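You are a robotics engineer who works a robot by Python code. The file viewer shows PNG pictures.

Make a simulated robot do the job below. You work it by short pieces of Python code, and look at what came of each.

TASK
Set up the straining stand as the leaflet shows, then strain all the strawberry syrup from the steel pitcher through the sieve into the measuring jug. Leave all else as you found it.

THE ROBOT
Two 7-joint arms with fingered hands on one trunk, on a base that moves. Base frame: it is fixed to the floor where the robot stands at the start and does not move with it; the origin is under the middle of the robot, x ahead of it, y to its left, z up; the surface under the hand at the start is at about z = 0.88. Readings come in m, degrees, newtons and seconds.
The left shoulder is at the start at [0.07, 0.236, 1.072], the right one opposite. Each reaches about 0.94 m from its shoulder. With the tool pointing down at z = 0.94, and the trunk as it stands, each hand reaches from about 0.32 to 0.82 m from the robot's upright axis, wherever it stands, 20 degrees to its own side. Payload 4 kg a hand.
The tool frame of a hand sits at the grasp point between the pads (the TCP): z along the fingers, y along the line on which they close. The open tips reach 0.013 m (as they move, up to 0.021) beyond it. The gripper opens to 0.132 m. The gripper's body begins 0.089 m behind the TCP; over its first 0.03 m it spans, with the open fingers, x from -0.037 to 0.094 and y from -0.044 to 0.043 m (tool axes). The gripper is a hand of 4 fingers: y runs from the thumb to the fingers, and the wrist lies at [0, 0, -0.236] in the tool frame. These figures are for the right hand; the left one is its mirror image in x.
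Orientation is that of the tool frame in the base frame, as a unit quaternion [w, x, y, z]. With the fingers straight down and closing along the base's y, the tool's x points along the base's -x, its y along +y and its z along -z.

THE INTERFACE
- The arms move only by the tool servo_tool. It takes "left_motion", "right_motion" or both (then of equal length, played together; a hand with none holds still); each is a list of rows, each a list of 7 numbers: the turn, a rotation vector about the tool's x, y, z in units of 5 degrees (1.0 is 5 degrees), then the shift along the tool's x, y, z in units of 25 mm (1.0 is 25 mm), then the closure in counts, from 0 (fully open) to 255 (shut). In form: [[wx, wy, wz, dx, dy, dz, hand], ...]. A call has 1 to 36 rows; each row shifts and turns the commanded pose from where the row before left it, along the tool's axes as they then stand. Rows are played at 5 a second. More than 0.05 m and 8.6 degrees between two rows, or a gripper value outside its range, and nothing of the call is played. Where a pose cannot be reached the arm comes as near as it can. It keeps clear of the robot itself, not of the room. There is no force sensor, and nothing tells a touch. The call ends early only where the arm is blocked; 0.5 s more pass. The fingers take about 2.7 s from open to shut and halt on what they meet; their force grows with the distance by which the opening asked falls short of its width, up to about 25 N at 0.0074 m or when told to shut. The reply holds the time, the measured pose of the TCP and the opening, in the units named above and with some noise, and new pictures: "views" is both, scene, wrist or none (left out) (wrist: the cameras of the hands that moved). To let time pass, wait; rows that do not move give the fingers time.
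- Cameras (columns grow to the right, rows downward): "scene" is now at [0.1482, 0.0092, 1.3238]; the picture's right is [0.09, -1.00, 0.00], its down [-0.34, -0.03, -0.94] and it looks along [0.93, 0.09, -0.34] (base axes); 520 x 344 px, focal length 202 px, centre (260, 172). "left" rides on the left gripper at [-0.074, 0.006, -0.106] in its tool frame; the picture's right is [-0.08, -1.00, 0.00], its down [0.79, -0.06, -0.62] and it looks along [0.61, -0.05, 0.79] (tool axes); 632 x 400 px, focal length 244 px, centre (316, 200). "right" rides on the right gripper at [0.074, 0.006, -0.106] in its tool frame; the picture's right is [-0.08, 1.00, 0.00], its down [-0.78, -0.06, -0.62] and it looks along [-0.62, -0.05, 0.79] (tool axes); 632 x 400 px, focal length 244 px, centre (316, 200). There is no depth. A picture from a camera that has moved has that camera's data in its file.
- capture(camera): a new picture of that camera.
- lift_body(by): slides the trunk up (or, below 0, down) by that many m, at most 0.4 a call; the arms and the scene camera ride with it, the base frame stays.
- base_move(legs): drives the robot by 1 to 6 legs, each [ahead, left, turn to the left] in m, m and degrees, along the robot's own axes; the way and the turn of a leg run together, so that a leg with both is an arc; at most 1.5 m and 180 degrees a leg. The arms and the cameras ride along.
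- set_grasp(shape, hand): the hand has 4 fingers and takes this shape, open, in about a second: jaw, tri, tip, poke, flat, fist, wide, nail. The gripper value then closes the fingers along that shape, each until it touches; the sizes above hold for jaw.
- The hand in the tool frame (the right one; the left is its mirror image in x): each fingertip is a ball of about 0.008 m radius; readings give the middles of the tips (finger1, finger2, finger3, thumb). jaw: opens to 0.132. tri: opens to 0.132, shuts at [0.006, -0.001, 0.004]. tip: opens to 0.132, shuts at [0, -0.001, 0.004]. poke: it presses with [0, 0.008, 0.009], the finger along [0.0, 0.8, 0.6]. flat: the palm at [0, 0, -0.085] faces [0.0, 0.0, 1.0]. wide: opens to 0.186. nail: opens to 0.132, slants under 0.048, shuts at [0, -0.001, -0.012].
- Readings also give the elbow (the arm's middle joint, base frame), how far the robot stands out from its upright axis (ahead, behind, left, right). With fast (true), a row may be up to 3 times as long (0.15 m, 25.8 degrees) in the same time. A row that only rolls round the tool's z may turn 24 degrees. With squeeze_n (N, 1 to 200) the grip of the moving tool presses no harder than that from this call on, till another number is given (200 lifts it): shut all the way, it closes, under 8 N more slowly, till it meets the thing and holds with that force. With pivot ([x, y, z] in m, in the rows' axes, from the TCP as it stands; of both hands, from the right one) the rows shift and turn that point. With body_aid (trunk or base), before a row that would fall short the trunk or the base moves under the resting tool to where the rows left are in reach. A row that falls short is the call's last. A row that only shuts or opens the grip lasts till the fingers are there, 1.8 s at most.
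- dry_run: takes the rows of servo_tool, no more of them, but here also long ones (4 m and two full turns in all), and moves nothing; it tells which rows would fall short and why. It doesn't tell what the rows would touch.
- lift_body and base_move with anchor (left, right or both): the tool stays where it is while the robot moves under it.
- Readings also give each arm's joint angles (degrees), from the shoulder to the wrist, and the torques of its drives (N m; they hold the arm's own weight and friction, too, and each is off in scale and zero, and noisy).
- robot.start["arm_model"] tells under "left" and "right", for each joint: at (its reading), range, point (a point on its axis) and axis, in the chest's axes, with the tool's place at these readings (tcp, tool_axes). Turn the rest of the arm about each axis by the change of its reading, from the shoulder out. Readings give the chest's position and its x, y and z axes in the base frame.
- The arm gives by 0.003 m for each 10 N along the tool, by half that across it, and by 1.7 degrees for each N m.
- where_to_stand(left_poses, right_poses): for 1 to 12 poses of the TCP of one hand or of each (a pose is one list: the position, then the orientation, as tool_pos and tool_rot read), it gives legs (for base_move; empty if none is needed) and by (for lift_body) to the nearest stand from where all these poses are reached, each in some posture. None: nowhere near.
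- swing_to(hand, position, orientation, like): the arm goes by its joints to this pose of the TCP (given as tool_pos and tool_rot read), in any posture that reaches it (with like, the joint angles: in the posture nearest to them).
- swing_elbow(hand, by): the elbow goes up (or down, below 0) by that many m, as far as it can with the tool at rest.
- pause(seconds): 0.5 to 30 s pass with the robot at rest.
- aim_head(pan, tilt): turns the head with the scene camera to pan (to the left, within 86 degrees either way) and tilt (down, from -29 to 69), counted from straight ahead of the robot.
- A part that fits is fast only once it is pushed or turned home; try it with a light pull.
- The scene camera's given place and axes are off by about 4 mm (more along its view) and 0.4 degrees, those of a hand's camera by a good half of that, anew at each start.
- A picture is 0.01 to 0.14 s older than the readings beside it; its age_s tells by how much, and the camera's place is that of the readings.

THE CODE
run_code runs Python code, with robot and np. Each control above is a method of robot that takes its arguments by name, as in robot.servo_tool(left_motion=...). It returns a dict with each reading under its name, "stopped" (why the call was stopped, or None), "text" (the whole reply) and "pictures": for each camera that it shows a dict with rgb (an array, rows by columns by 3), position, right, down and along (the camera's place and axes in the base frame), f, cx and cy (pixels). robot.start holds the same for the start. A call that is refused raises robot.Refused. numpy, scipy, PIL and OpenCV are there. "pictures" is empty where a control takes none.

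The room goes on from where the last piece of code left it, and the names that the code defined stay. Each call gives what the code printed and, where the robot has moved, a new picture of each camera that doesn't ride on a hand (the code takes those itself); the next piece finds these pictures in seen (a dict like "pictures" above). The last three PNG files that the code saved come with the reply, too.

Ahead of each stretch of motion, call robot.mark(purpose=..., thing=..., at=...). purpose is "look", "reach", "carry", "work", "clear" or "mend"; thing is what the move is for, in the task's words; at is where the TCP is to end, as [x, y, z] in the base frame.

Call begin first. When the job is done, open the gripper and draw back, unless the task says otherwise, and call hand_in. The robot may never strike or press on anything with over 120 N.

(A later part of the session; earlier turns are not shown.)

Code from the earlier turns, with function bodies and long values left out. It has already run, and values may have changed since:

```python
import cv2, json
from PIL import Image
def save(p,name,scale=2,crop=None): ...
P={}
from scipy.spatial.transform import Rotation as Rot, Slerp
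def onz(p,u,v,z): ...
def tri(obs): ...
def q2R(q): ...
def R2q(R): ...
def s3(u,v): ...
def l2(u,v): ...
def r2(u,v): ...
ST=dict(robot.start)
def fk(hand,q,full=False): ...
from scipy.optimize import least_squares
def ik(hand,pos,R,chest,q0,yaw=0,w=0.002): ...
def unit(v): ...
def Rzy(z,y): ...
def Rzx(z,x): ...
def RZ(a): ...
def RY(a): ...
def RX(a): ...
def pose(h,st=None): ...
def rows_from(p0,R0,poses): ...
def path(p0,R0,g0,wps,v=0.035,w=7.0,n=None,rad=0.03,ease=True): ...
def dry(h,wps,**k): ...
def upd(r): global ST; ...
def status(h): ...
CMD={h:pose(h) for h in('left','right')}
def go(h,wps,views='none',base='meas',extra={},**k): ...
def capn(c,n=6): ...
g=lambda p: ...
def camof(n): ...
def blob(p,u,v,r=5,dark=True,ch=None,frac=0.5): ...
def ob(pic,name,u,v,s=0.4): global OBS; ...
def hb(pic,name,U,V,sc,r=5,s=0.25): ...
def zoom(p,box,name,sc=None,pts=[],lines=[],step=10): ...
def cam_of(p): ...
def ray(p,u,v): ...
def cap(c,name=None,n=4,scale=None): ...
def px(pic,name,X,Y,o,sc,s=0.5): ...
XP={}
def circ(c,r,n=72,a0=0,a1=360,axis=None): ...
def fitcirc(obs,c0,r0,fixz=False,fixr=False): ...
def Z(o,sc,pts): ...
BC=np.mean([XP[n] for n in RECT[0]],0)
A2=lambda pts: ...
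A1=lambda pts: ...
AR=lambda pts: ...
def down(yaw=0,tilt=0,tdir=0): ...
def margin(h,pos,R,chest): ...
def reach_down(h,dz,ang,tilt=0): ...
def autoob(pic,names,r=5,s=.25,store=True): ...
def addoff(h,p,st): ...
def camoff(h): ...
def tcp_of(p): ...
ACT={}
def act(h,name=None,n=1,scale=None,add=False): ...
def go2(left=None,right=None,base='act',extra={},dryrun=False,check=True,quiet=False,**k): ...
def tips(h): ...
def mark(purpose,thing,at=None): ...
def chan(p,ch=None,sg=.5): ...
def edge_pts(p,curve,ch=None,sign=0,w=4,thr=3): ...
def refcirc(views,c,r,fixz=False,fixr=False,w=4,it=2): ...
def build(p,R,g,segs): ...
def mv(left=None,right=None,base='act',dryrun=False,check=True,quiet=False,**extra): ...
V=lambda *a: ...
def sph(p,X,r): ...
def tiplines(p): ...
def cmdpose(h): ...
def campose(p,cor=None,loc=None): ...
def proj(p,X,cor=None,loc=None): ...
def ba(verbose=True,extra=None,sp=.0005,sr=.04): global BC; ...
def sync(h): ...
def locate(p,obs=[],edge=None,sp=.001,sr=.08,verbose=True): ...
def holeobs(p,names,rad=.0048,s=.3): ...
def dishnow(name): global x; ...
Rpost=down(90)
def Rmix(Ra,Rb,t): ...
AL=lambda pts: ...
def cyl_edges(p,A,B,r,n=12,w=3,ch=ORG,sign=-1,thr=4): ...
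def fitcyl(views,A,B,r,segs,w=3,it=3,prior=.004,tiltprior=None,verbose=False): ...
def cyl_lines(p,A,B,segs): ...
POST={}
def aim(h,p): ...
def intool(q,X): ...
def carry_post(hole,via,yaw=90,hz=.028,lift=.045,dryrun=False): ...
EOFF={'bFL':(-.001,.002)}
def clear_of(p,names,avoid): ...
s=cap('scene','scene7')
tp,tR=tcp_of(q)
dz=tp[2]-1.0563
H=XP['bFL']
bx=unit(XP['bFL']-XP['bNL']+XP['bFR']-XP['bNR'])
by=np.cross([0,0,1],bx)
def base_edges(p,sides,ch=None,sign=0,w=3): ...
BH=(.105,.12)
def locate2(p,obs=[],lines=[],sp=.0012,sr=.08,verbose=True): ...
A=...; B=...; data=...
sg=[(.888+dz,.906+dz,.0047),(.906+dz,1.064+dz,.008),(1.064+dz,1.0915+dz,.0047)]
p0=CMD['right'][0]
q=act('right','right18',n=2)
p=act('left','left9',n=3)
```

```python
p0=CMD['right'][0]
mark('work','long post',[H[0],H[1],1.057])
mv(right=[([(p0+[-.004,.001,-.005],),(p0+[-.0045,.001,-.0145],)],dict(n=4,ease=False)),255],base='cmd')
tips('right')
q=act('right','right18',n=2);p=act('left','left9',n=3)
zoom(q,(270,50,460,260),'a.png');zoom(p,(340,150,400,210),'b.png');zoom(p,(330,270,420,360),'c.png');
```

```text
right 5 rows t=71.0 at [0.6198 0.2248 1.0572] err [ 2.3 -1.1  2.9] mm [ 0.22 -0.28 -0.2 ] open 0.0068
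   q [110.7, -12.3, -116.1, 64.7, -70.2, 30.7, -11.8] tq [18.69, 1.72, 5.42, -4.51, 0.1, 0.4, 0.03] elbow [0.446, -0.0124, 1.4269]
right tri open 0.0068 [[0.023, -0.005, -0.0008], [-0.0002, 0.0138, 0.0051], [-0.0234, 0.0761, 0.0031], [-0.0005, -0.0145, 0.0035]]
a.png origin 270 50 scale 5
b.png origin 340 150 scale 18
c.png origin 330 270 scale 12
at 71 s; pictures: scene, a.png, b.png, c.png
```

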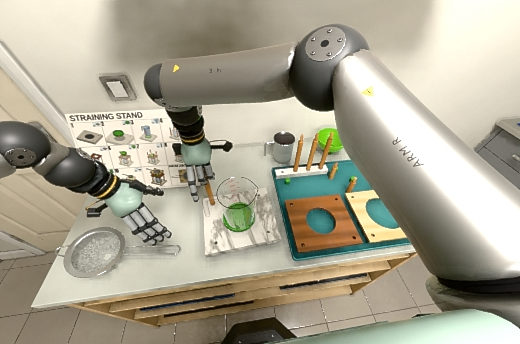

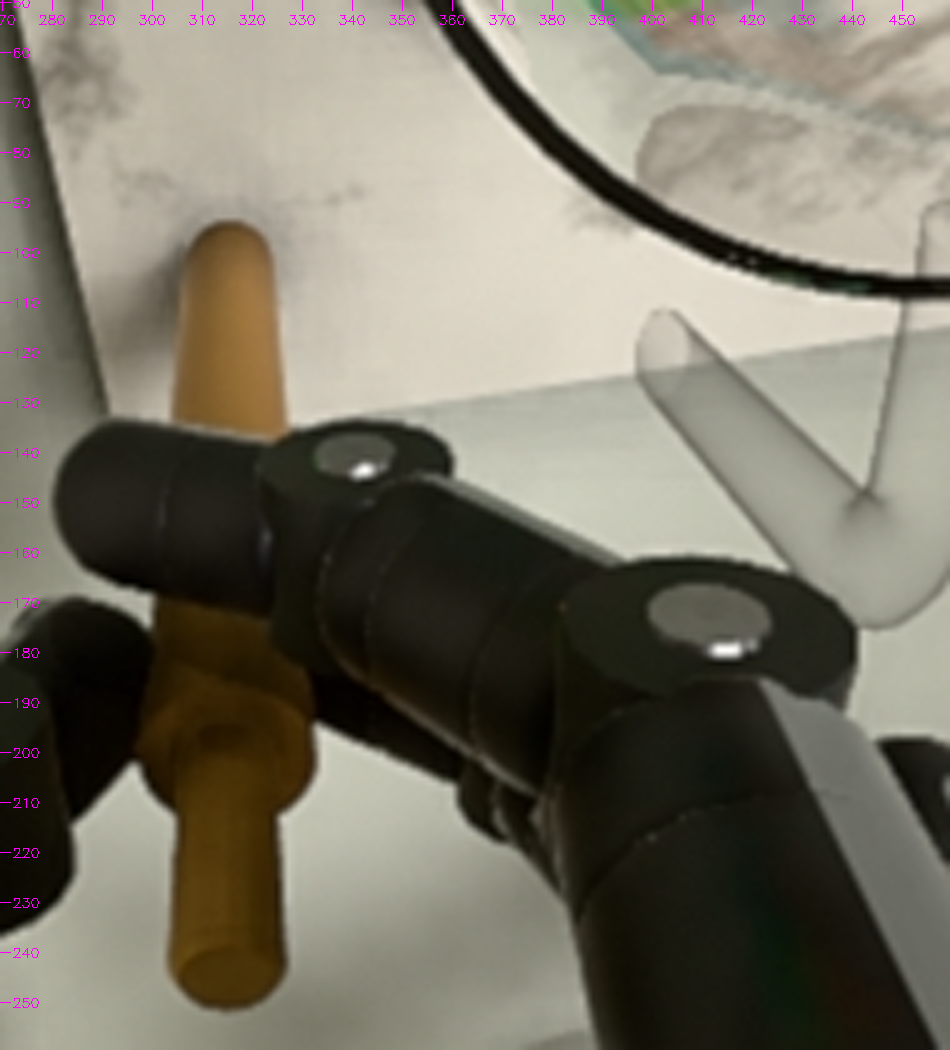

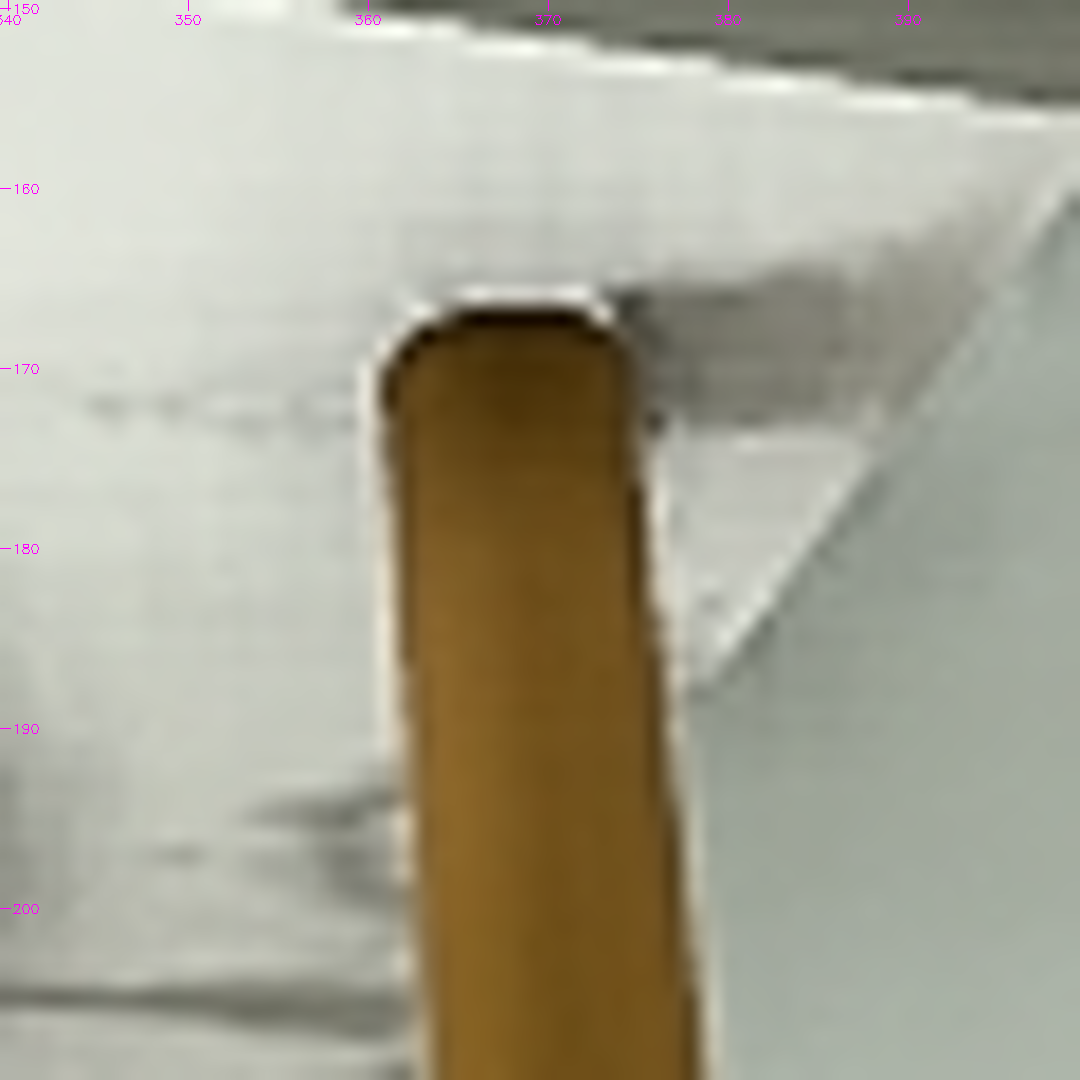

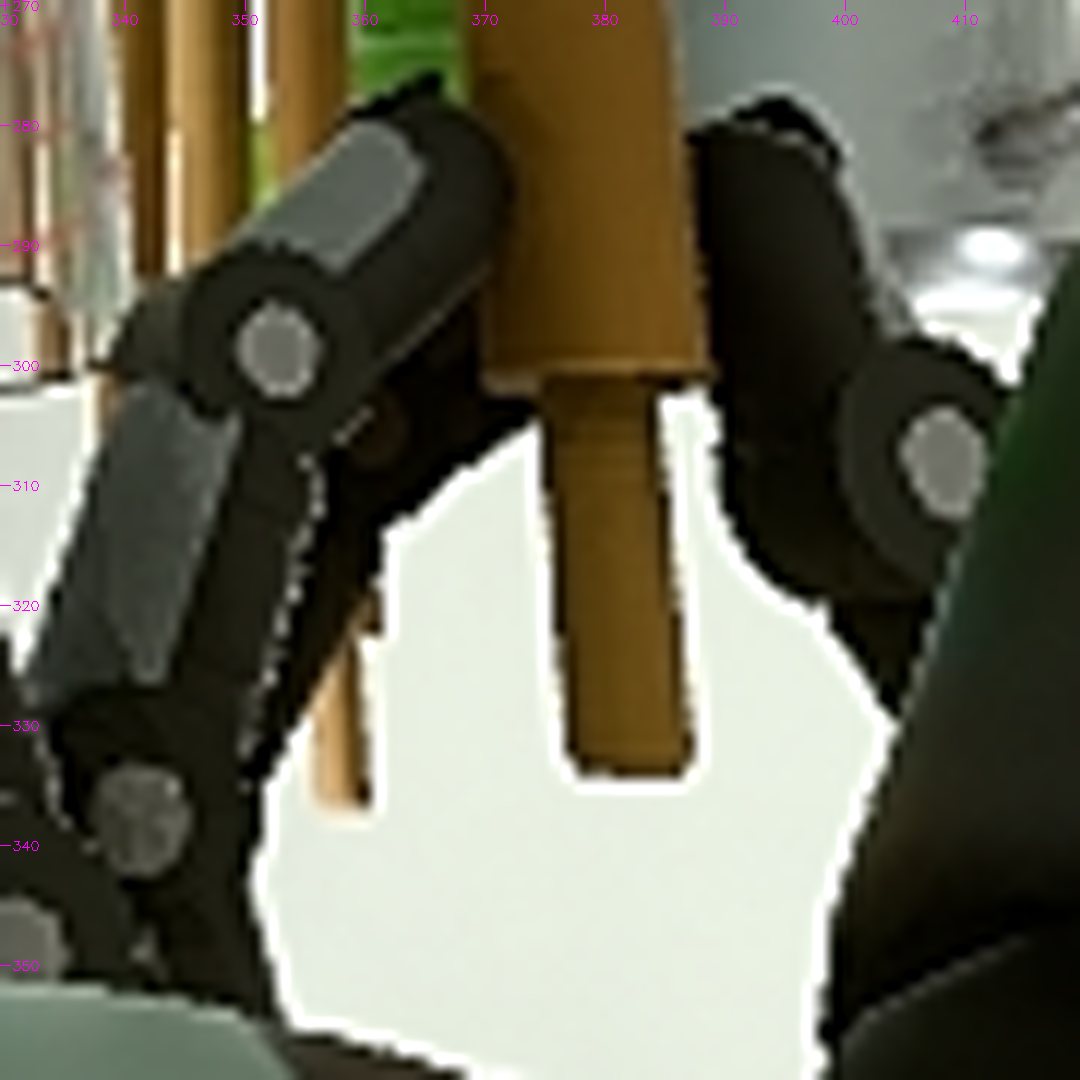

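```python
locate(p,holeobs(p,['bNL','bNR','bFR']))
def zalong(p,u,v,X):
    o,d=ray(p,u,v); t=((X[:2]-o[:2])@d[:2])/(d[:2]@d[:2]); return (o+t*d)
for uv in [(379.2,300.6),(382,334.3)]: print(zalong(p,*uv,H))
im1=zoom(p,(350,155,390,195),None,12,lines=[proj(p,circ(H,.008))])
p0=CMD['right'][0]
mv(right=[([(p0+[.0005,0,.0065],)],dict(n=2)),255],base='cmd')
p2=act('left','left10',n=3);p2['loc']=p['loc']
im2=zoom(p2,(350,155,390,195),None,12,lines=[proj(p,circ(H,.008))])
im3=zoom(p,(360,295,400,340),None,12)[:480];im4=zoom(p2,(360,295,400,340),None,12)[:480]
Image.fromarray(np.vstack([np.hstack([im1,im2]),np.hstack([im3,im4])])).save('a.png')
```

```text
loc [ 0.  -1.   0.6] [-0.03  0.01 -0.02] res [(0.1, 0.2), (-0.1, 0.0), (-0.1, -0.1)]
[0.6193 0.2272 1.0653]
[0.6192 0.2272 1.0942]
right 3 rows t=71.9 at [0.6204 0.2259 1.0582] err [ 2.5  0.  -2.6] mm [-0.08 -0.02 -0.21] open 0.0061
   q [110.9, -12.4, -116.1, 64.6, -70.5, 31.1, -11.9] tq [24.07, 2.44, 8.24, -6.33, 0.1, 0.65, 0.01] elbow [0.4444, -0.0075, 1.4266]
at 72 s; pictures: scene, a.png
```

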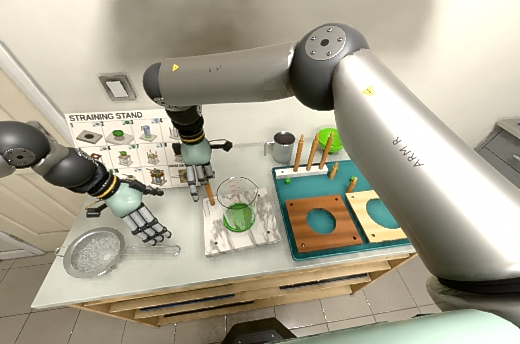

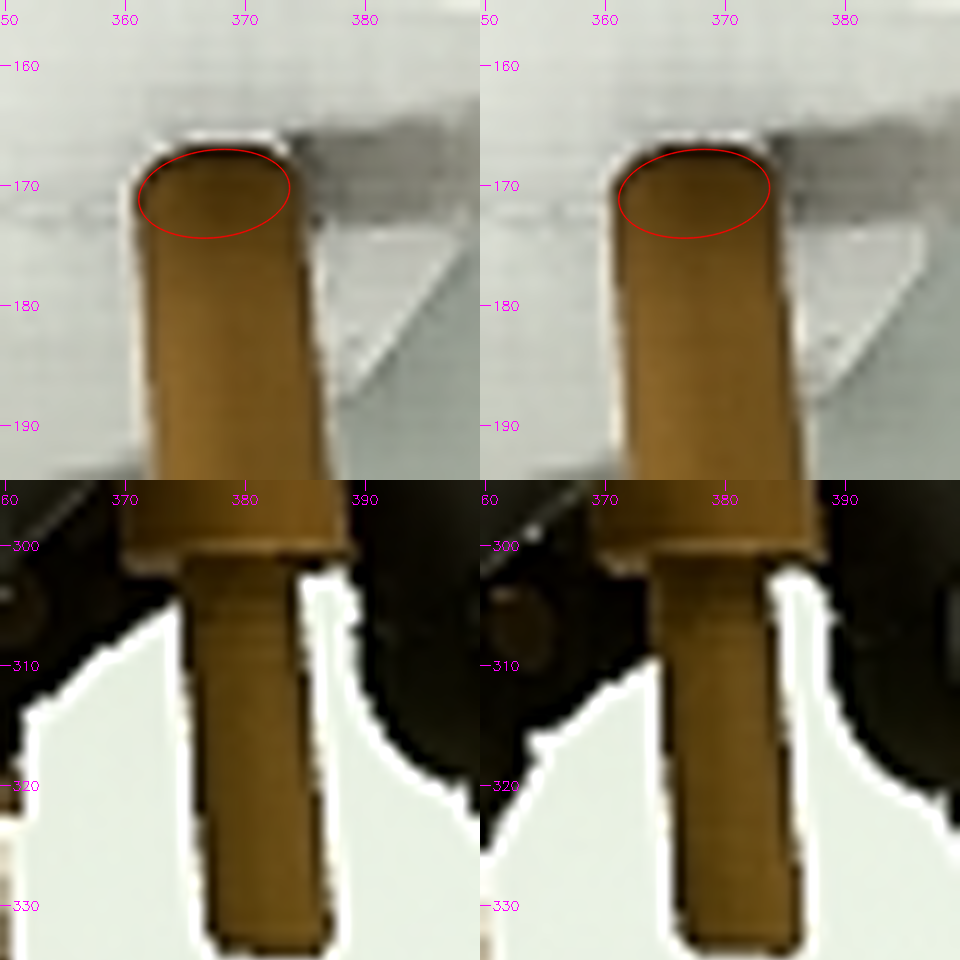

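```python
def reach_post(i,via=[],egress=.06):
    p0,R0_=CMD['right'];A=POST[i][0]
    mark('clear','long post')
    wp=[(p0+[0,0,egress+.01],)]+[(V(v[0],v[1],1.128),Rmix(R0_,Rpost,(k+1)/len(via))) for k,v in enumerate(via)]
    t=V(A[0],A[1],1.10)-V(.0005,-.0015,0)
    wp+=[(t+[0,0,.028],Rpost),(t,)]
    mark('reach','long post',[A[0],A[1],1.057])
    mv(right=[170,(wp,dict(v=.038,rad=.018))],base='cmd')
def grab_post(i):
    A=POST[i][0]; q=act('right','rightp',n=1)
    t=aim('right',[A[0],A[1],1.058])
    mv(right=[([(t,Rpost,190)],dict(n=4)),255],base='cmd',squeeze_n=22);tips('right')
    q2=act('right','rightg',n=1)
    a=zoom(q,(220,40,420,270),None,4,lines=cyl_lines(q,*POST[i],[(.906,1.064,.008),(1.064,1.0915,.0047)])+tiplines(q))
    b=zoom(q2,(220,40,420,270),None,4,lines=cyl_lines(q2,*POST[i],[(.906,1.064,.008),(1.064,1.0915,.0047)])+tiplines(q2))
    Image.fromarray(np.hstack([a,b])).save('a.png')
reach_post(2,[(.68,.06)])
print(ACT['right'][0][:2]-POST[2][0][:2])
if np.abs(ACT['right'][0][:2]-POST[2][0][:2]).max()<.006: grab_post(2)
```

```text
right 15 rows t=76.6 at [ 0.7352 -0.1113  1.0982] err [-1.6 -0.7 -1.8] mm [-0.04  0.02 -0.15] open 0.0445
   q [117.3, 15.7, -137.1, 62.2, -66.8, 40.8, -45.7] tq [25.43, -0.15, 5.65, -7.2, 0.13, -0.06, 0.14] elbow [0.4406, -0.1869, 1.4597]
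[-0.0021  0.0008]
right 5 rows t=79.3 at [ 0.7374 -0.1121  1.0611] err [-1.5 -0.8  1.3] mm [ 0.05 -0.14 -0.16] open 0.0095
   q [112.2, 16.7, -133.7, 60.8, -66.9, 36.0, -46.3] tq [25.62, -0.6, 5.71, -6.81, 0.06, -0.02, 0.1] elbow [0.4511, -0.1928, 1.431]
right tri open 0.0095 [[0.0228, 0.0071, 0.0053], [0.0003, 0.0162, 0.0057], [-0.0229, 0.0983, -0.0076], [0.0004, -0.0181, 0.0045]]
at 79 s; pictures: scene, a.png
```

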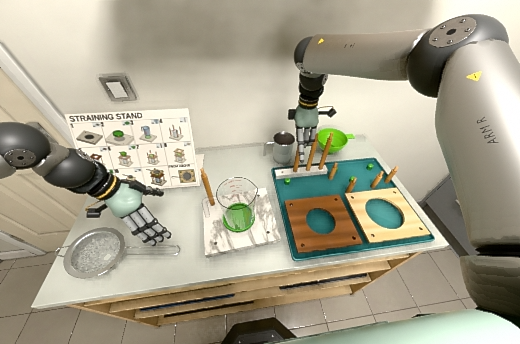

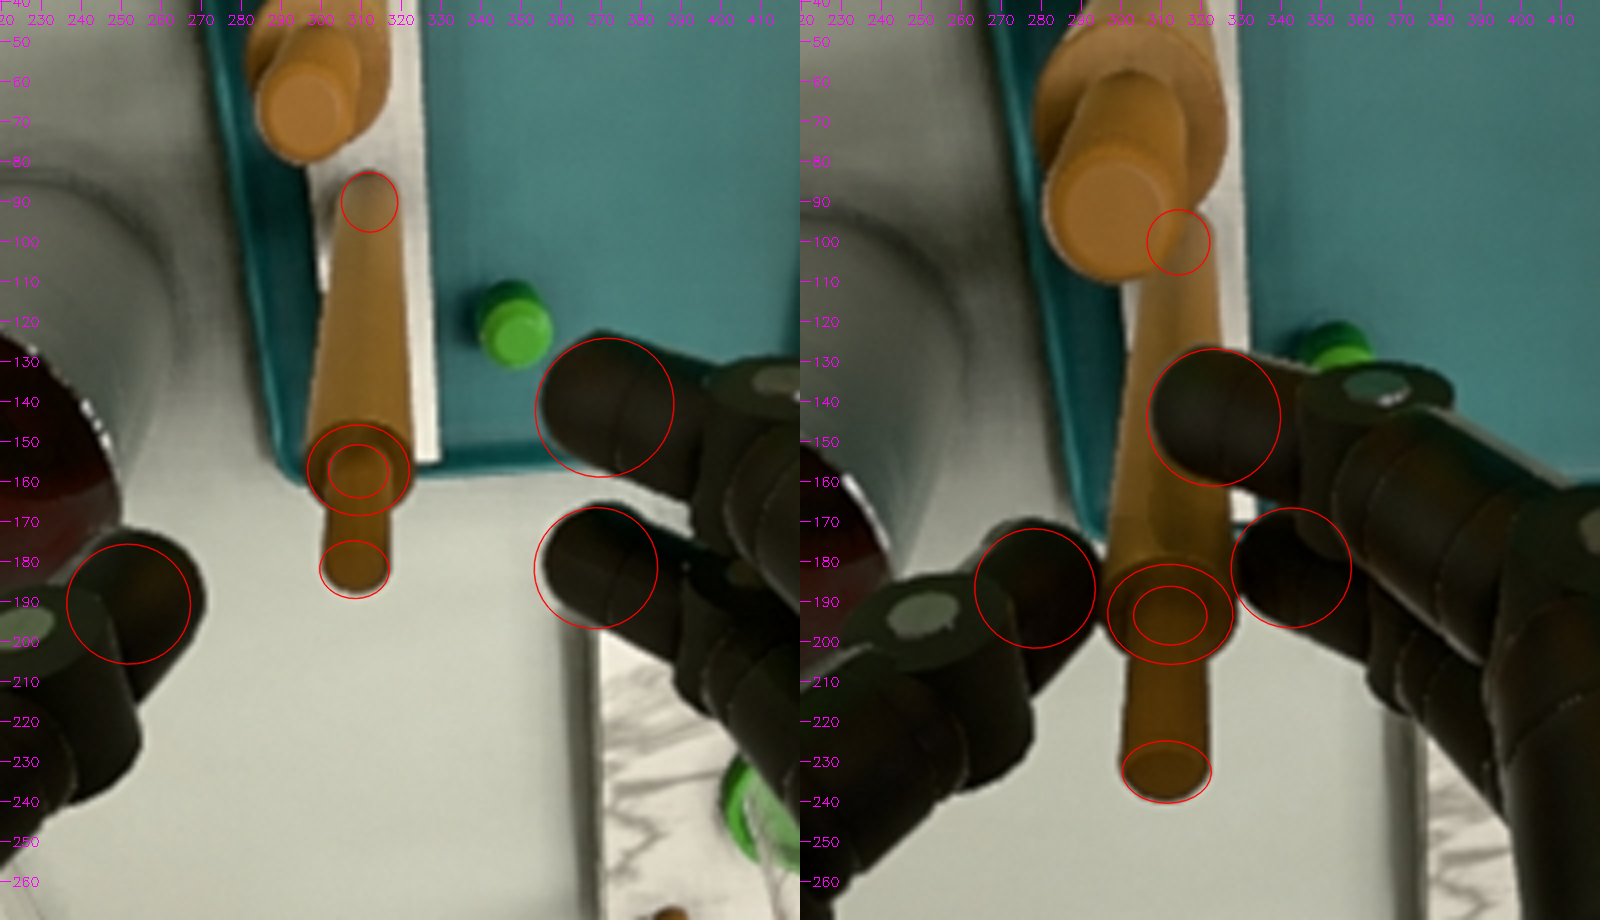

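```python
def carry_post(hole,via,yaw=90,hz=.028,lift=.045,dryrun=False):
    global ZG
    p0,R0_=CMD['right']; H=XP[hole]; ZG=ACT['right'][0][2]
    z0=p0[2]; R1=RZ(yaw-90)@Rpost
    wp=[(p0+[0,0,lift+.005],)]+[(V(v[0],v[1],z0+lift+.005),Rmix(R0_,R1,(i+1)/len(via))) for i,v in enumerate(via)]
    t=V(H[0],H[1],z0+hz)-V(*EOFF.get(hole,(0,0)),0)
    wp+=[(t+[0,0,lift-hz],R1),(t,R1)]
    mark('carry','long post',[H[0],H[1],z0])
    return mv(right=[255,([(p0+[0,0,.022],)],dict(n=2,ease=False)),(wp,dict(v=.033,rad=.03)),255],base='cmd',dryrun=dryrun)
def meas_post(hole,lh,sh,qe):
    H=XP[hole]
    q=act('right','rightm',n=2);p=act('left','leftm',n=3);s=cap('scene','scenem',n=4)
    locate2(p,holeobs(p,lh));locate2(s,holeobs(s,sh,s=.2))
    locate2(q,[],base_edges(q,qe))
    tp,tR=tcp_of(q); dz=tp[2]-ZG
    A,B,data=fitcyl([p,q,s],[tp[0],tp[1],1.06+dz],[tp[0],tp[1],.91+dz],.008,[[(.912+dz,1.03+dz,.008)],[(.910+dz,.955+dz,.008)],[(.915+dz,1.0+dz,.008)]],w=6,verbose=True,prior=.003)
    tip=B+(A-B)*(-.021)/.15
    print('top',A,'tip',tip,'hole',H,'tip-hole',((tip-H)*1000).round(1),'top-hole',((A-H)*1000).round(1))
    sg=[(.889+dz,.906+dz,.0042),(.906+dz,1.064+dz,.008),(1.064+dz,1.0925+dz,.0047)]
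    ims=[]
    for pp,hw in((q,30),(p,22),(s,15)):
        c=proj(pp,(H+tip)/2); im=zoom(pp,(c[0]-hw,c[1]-hw,c[0]+hw,c[1]+hw),None,12,lines=cyl_lines(pp,A,B,sg)+[proj(pp,circ(H,.005))]); 
        im0=zoom(pp,(c[0]-hw,c[1]-hw,c[0]+hw,c[1]+hw),None,12)
        ims.append(np.vstack([cv2.resize(im0,(520,520)),cv2.resize(im,(520,520))]))
    Image.fromarray(np.hstack(ims)).save('a.png')
    zoom(q,(200,0,460,270),'b.png',3,lines=cyl_lines(q,A,B,sg))
    return A,tip
EOFF['bNL']=(-.001,.001)
carry_post('bNL',[(.66,-.06),(.48,.0),(.435,.12),(.445,.195)])
A,tip=meas_post('bNL',['bNR','bFR'],['bNR','bFR'],[('N',.02,.11),('L',-.10,-.04)])
```

```text
right 23 rows t=84.2 at [0.4711 0.2124 1.0867] err [ 1.  -1.5 -1. ] mm [-0.04 -0.01 -0.16] open 0.0063
   q [118.5, -2.8, -105.3, 101.9, -67.6, 24.3, 16.0] tq [19.01, 3.42, 8.63, -5.08, 0.09, -0.04, 0.09] elbow [0.4373, -0.0657, 1.4824]
left loc [-1.   0.   0.7] [-0.02  0.01 -0.03] res [(-0.2, -0.0), (0.1, 0.1)] line rms 
scene loc [-0.1  0.2  0.3] [ 0.01 -0.02  0.01] res [(0.1, 0.2), (-0.2, -0.3)] line rms 
right loc [0.2 2.6 0.4] [ 0.03 -0.    0.  ] res [] line rms 0.32
  n [39, 8, 32] bias [ 0.73 -0.92 -0.18] sd [0.37 1.26 0.24 0.7 ]
top [0.4658 0.2117 1.0857] tip [0.4871 0.2121 0.9147] hole [0.4691 0.215  0.9081] tip-hole [17.9 -2.9  6.6] top-hole [ -3.3  -3.2 177.6]
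b.png origin 200 0 scale 3
at 84 s; pictures: scene, a.png, b.png
```

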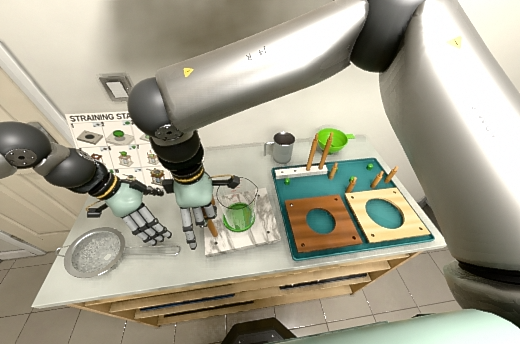

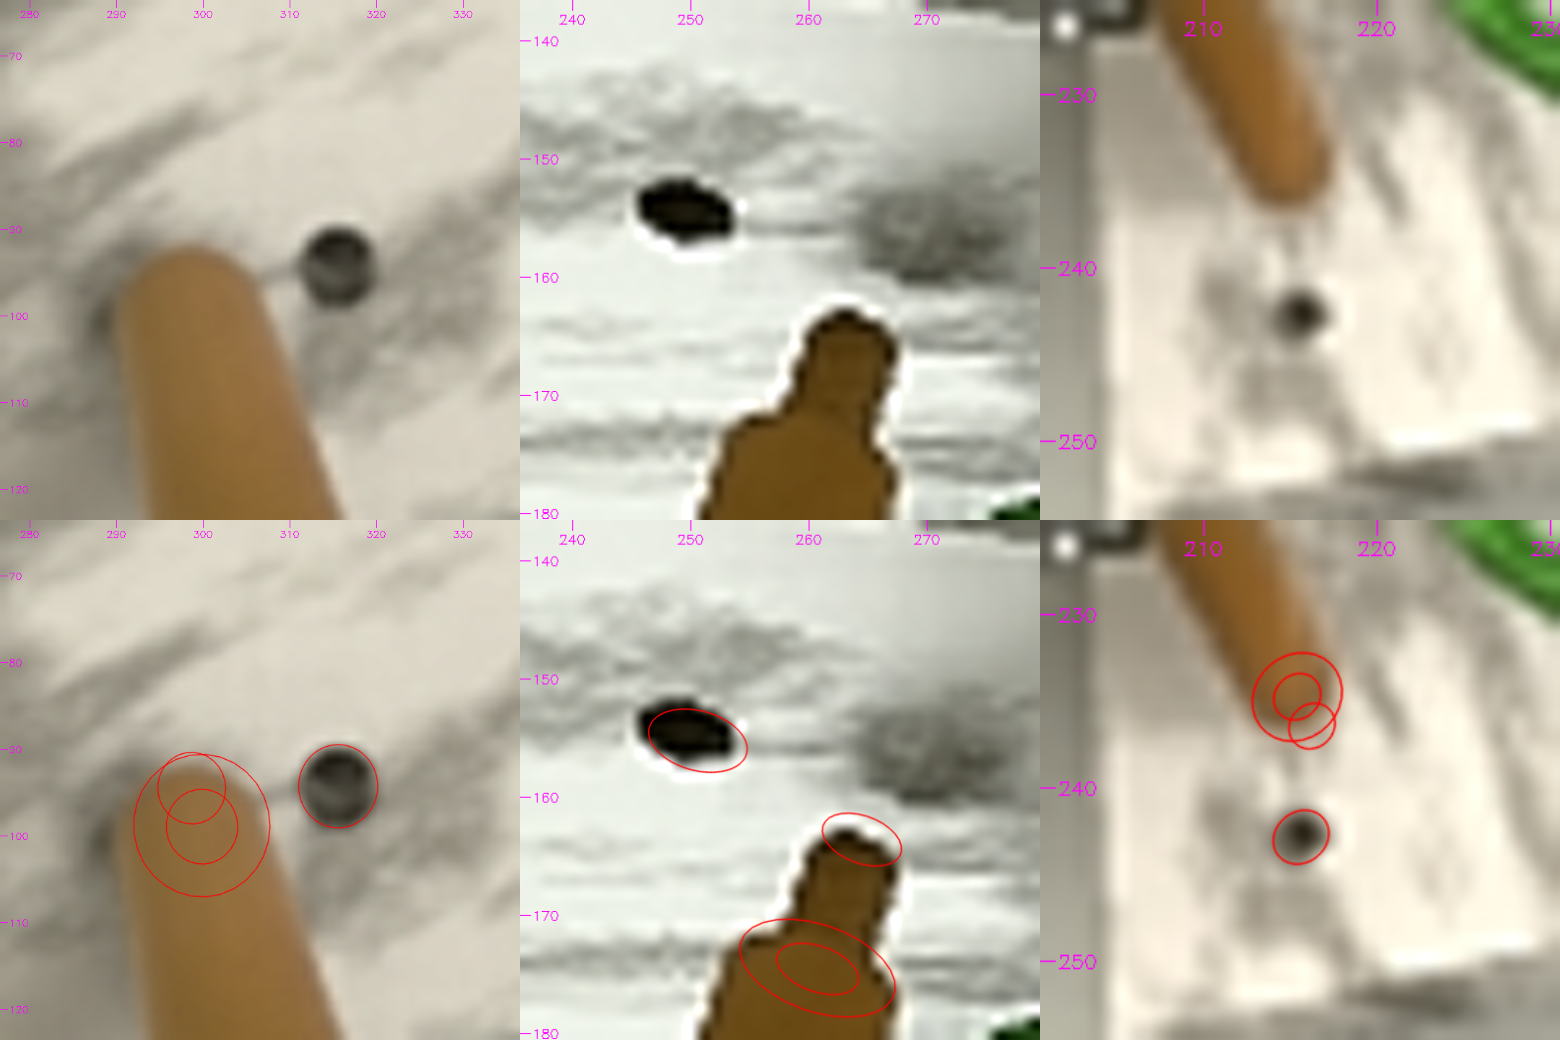

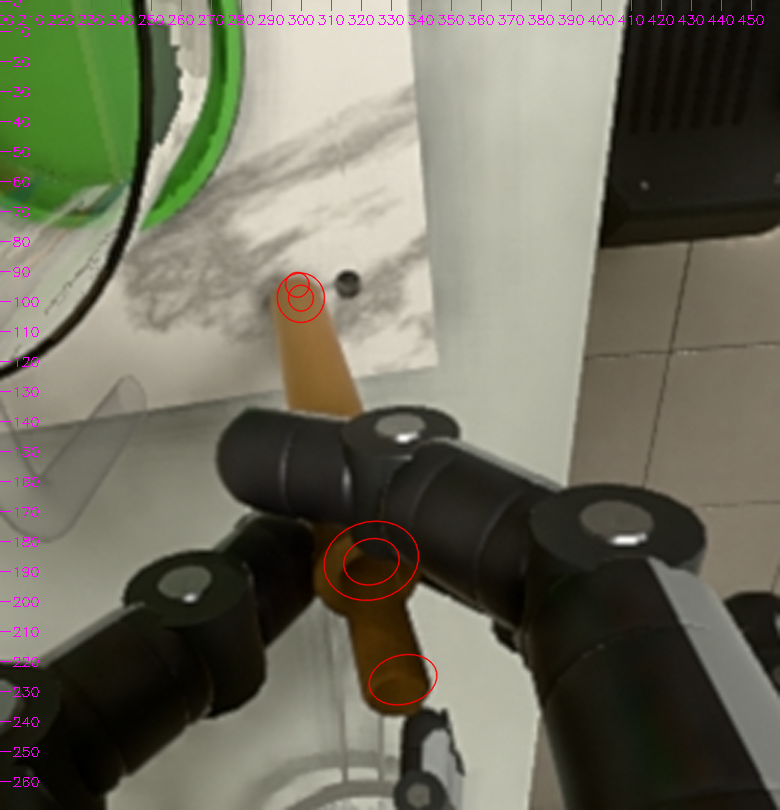

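```python
tips('right')
def meas_post(hole,lh,sh,qe,qh=[],init=None,new=True):
    H=XP[hole]
    if new: act('right','rightm',n=2);act('left','leftm',n=3);cap('scene','scenem',n=4)
    q,p,s=P['rightm'],P['leftm'],P['scenem']
    locate2(p,holeobs(p,lh));locate2(s,holeobs(s,sh,s=.2))
    locate2(q,holeobs(q,qh),base_edges(q,qe))
    tp,tR=tcp_of(q); tp=tp+q['loc'][:3]; dz=tp[2]-ZG
    A=V(tp[0],tp[1],1.06+dz);B=V(tp[0],tp[1],.91+dz)
    if init is not None: A[:2]=init[0][:2];B[:2]=init[1][:2]
    segs=[[(.912+dz,1.03+dz,.008)],[(.910+dz,.955+dz,.008)],[(.915+dz,1.0+dz,.008)]]
    A,B,data=fitcyl([p,q,s],A,B,.008,segs,w=7 if init is None else 3,prior=.004,it=2)
    A[:2]=tp[:2]+(A[:2]-B[:2])*(A[2]-tp[2]+.005)/.15
    A,B,data=fitcyl([p,q,s],A,B,.008,segs,w=3,verbose=True,prior=.0015)
    tip=B+(A-B)*(-.021)/.15
    print('tcp',tp,'tip-hole',((tip-H)*1000).round(1),'top-hole',((A-H)*1000).round(1),'tilt',np.degrees(unit(A-B)[:2]))
    sg=[(.889+dz,.906+dz,.0042),(.906+dz,1.064+dz,.008),(1.064+dz,1.0925+dz,.0047)]
    ims=[]
    for pp,hw in((q,30),(p,22),(s,15)):
        c=proj(pp,(H+tip)/2); im=zoom(pp,(c[0]-hw,c[1]-hw,c[0]+hw,c[1]+hw),None,12,lines=cyl_lines(pp,A,B,sg)+[proj(pp,circ(H,.005))]); 
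        im0=zoom(pp,(c[0]-hw,c[1]-hw,c[0]+hw,c[1]+hw),None,12)
        ims.append(np.vstack([cv2.resize(im0,(520,520)),cv2.resize(im,(520,520))]))
    Image.fromarray(np.hstack(ims)).save('a.png')
    zoom(q,(200,0,460,270),'b.png',3,lines=cyl_lines(q,A,B,sg))
    return A,tip
A,tip=meas_post('bNL',['bNL','bNR','bFR'],['bNL','bNR','bFR'],[('N',.02,.11),('L',-.10,-.04)],['bNL'],init=(A,tip+[-.003,0,0]),new=False)
zoom(P['leftm'],(170,230,310,360),'c.png');
```

```text
right tri open 0.0063 [[0.023, -0.0084, -0.0029], [0.0001, 0.016, 0.006], [-0.023, 0.0766, 0.0047], [-0.0002, -0.0111, 0.0019]]
left loc [-0.1 -1.6  0.2] [-0.    0.01 -0.04] res [(0.2, 0.3), (-0.9, -0.3), (-0.0, -0.0)] line rms 
scene loc [-0.   0.   0.1] [-0.   -0.01  0.02] res [(0.1, 0.0), (0.0, 0.2), (-0.2, -0.3)] line rms 
right loc [0.2 2.3 0.9] [ 0.03 -0.    0.01] res [(-0.1, -0.2)] line rms 1.15
  n [37, 16, 32] bias [ 0.7   0.77 -0.18] sd [0.38 1.44 0.15 0.61]
tcp [0.4713 0.2147 1.0876] tip-hole [19.3 -2.3  7.5] top-hole [ -2.4  -2.6 178.5] tilt [-7.2084 -0.1063]
b.png origin 200 0 scale 3
c.png origin 170 230 scale 8
at 84 s; pictures: a.png, b.png, c.png
```

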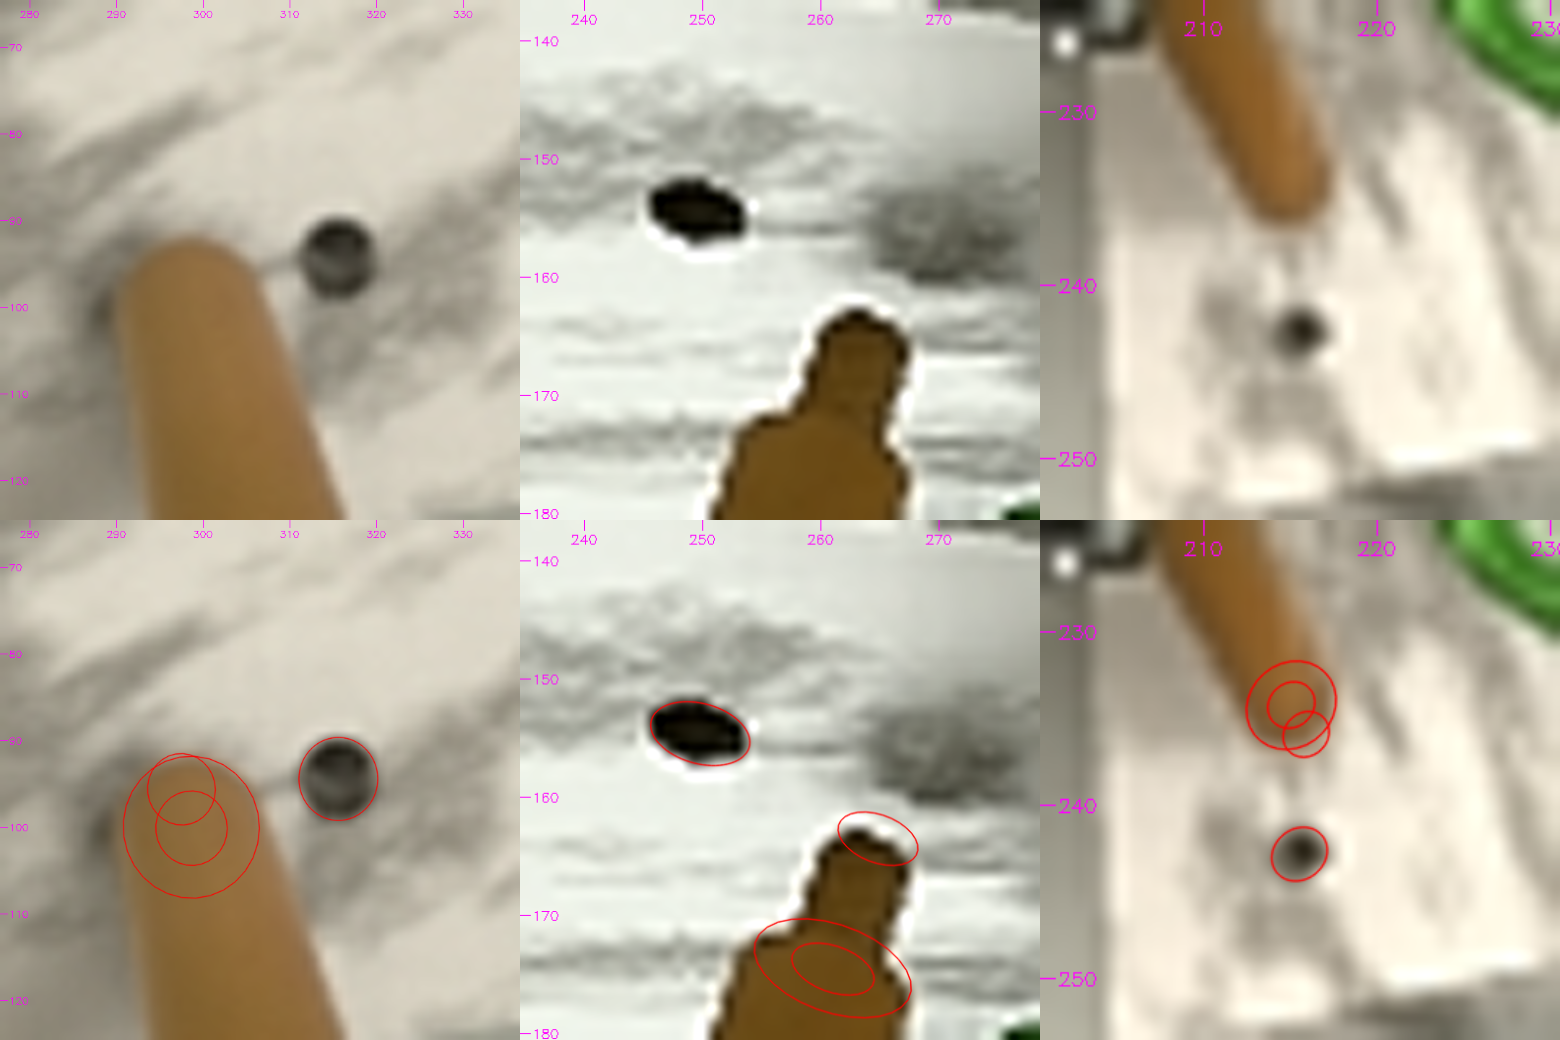

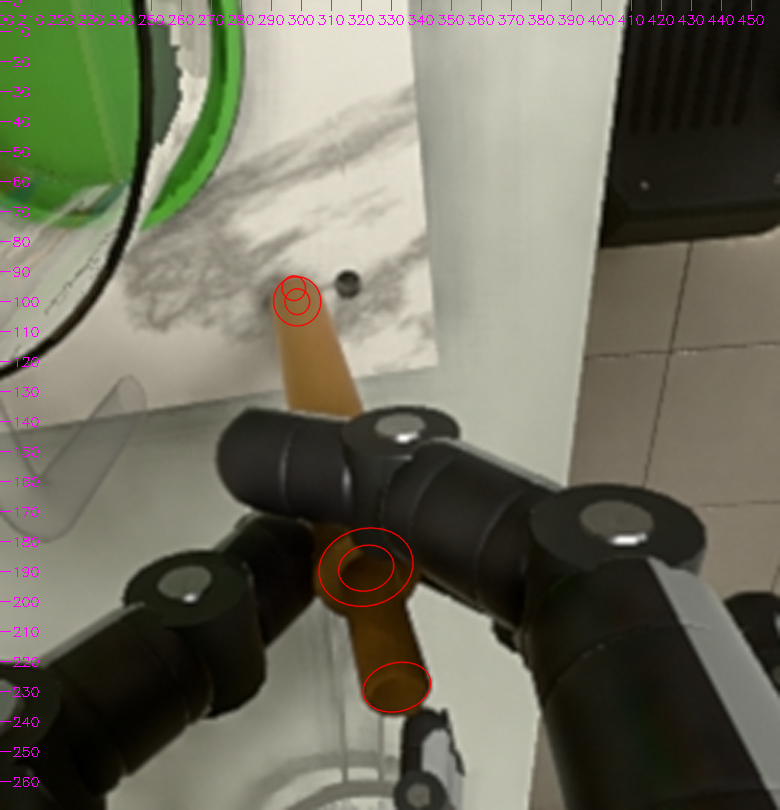

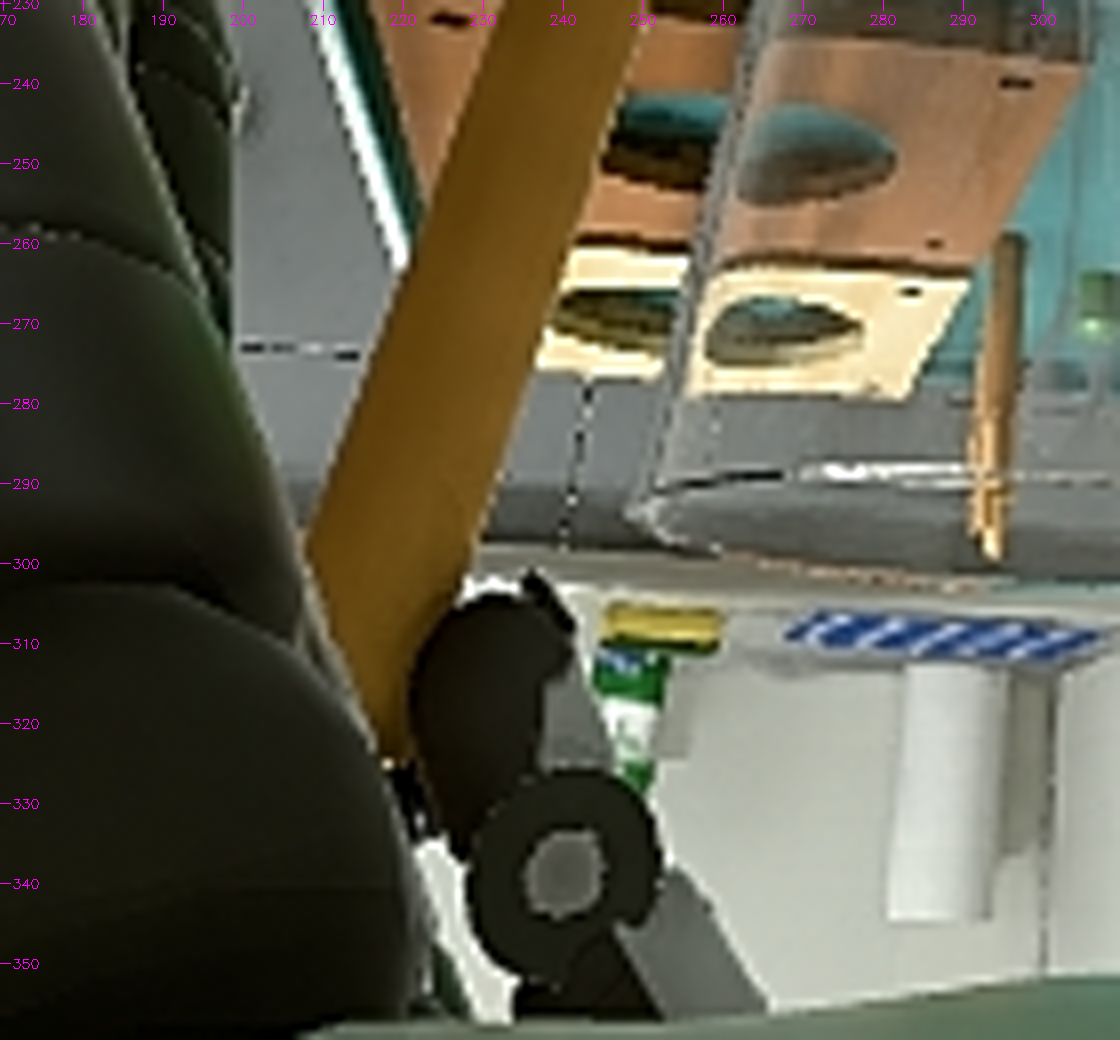

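```python
def right_post(A,tip,H,dzz=0,extra=(0,0,0),n=3):
    p0,R0_=CMD['right']; tp=tcp_of(P['rightm'])[0]+P['rightm']['loc'][:3]
    ax=unit(A-tip); Q=Rot.align_vectors([[0,0,1]],[ax])[0].as_matrix()
    newtp=V(H[0],H[1],tip[2]+dzz)+Q@(tp-tip)+V(*extra)
    print('shift',((newtp-tp)*1000).round(1))
    mv(right=[([(p0+newtp-tp,Q@R0_)],dict(n=n)),255],base='cmd')
H=XP['bNL']
right_post(A,tip,H,0,(0,-.0003,0))
A,tip=meas_post('bNL',['bNR','bFR'],['bNR','bFR'],[('N',.02,.11),('L',-.10,-.04)]);tips('right')
```

```text
shift [2.5 2.3 0.8]
right 4 rows t=85.5 at [0.4727 0.2163 1.0874] err [ 0.1  0.  -1.2] mm [ 0.28  0.03 -0.18] open 0.0066
   q [116.8, -3.1, -106.3, 95.6, -68.0, 31.8, 10.5] tq [19.31, 3.03, 8.4, -4.81, 0.14, 0.09, 0.14] elbow [0.4428, -0.0641, 1.4718]
left loc [-0.4 -0.6  0.5] [-0.03  0.01 -0.01] res [(0.1, 0.1), (-0.1, -0.0)] line rms 
scene loc [-0.1  0.1  0.2] [ 0.   -0.01  0.01] res [(0.1, 0.1), (-0.1, -0.2)] line rms 
right loc [0.4 1.4 0.3] [ 0.02 -0.01 -0.  ] res [] line rms 0.43
  n [4, 32] bias [-0.04  0.   -0.1 ] sd [1.04 1.09 0.84 0.65]
tcp [0.4731 0.2177 1.0877] tip-hole [13.2  7.9  7.6] top-hole [  5.    2.3 178.6] tilt [-2.7274 -1.8794]
b.png origin 200 0 scale 3
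right tri open 0.0066 [[0.023, -0.006, -0.0005], [0.0001, 0.0165, 0.006], [-0.023, 0.0766, 0.0047], [0.0008, -0.0128, 0.0026]]
at 85 s; pictures: scene, a.png, b.png
```

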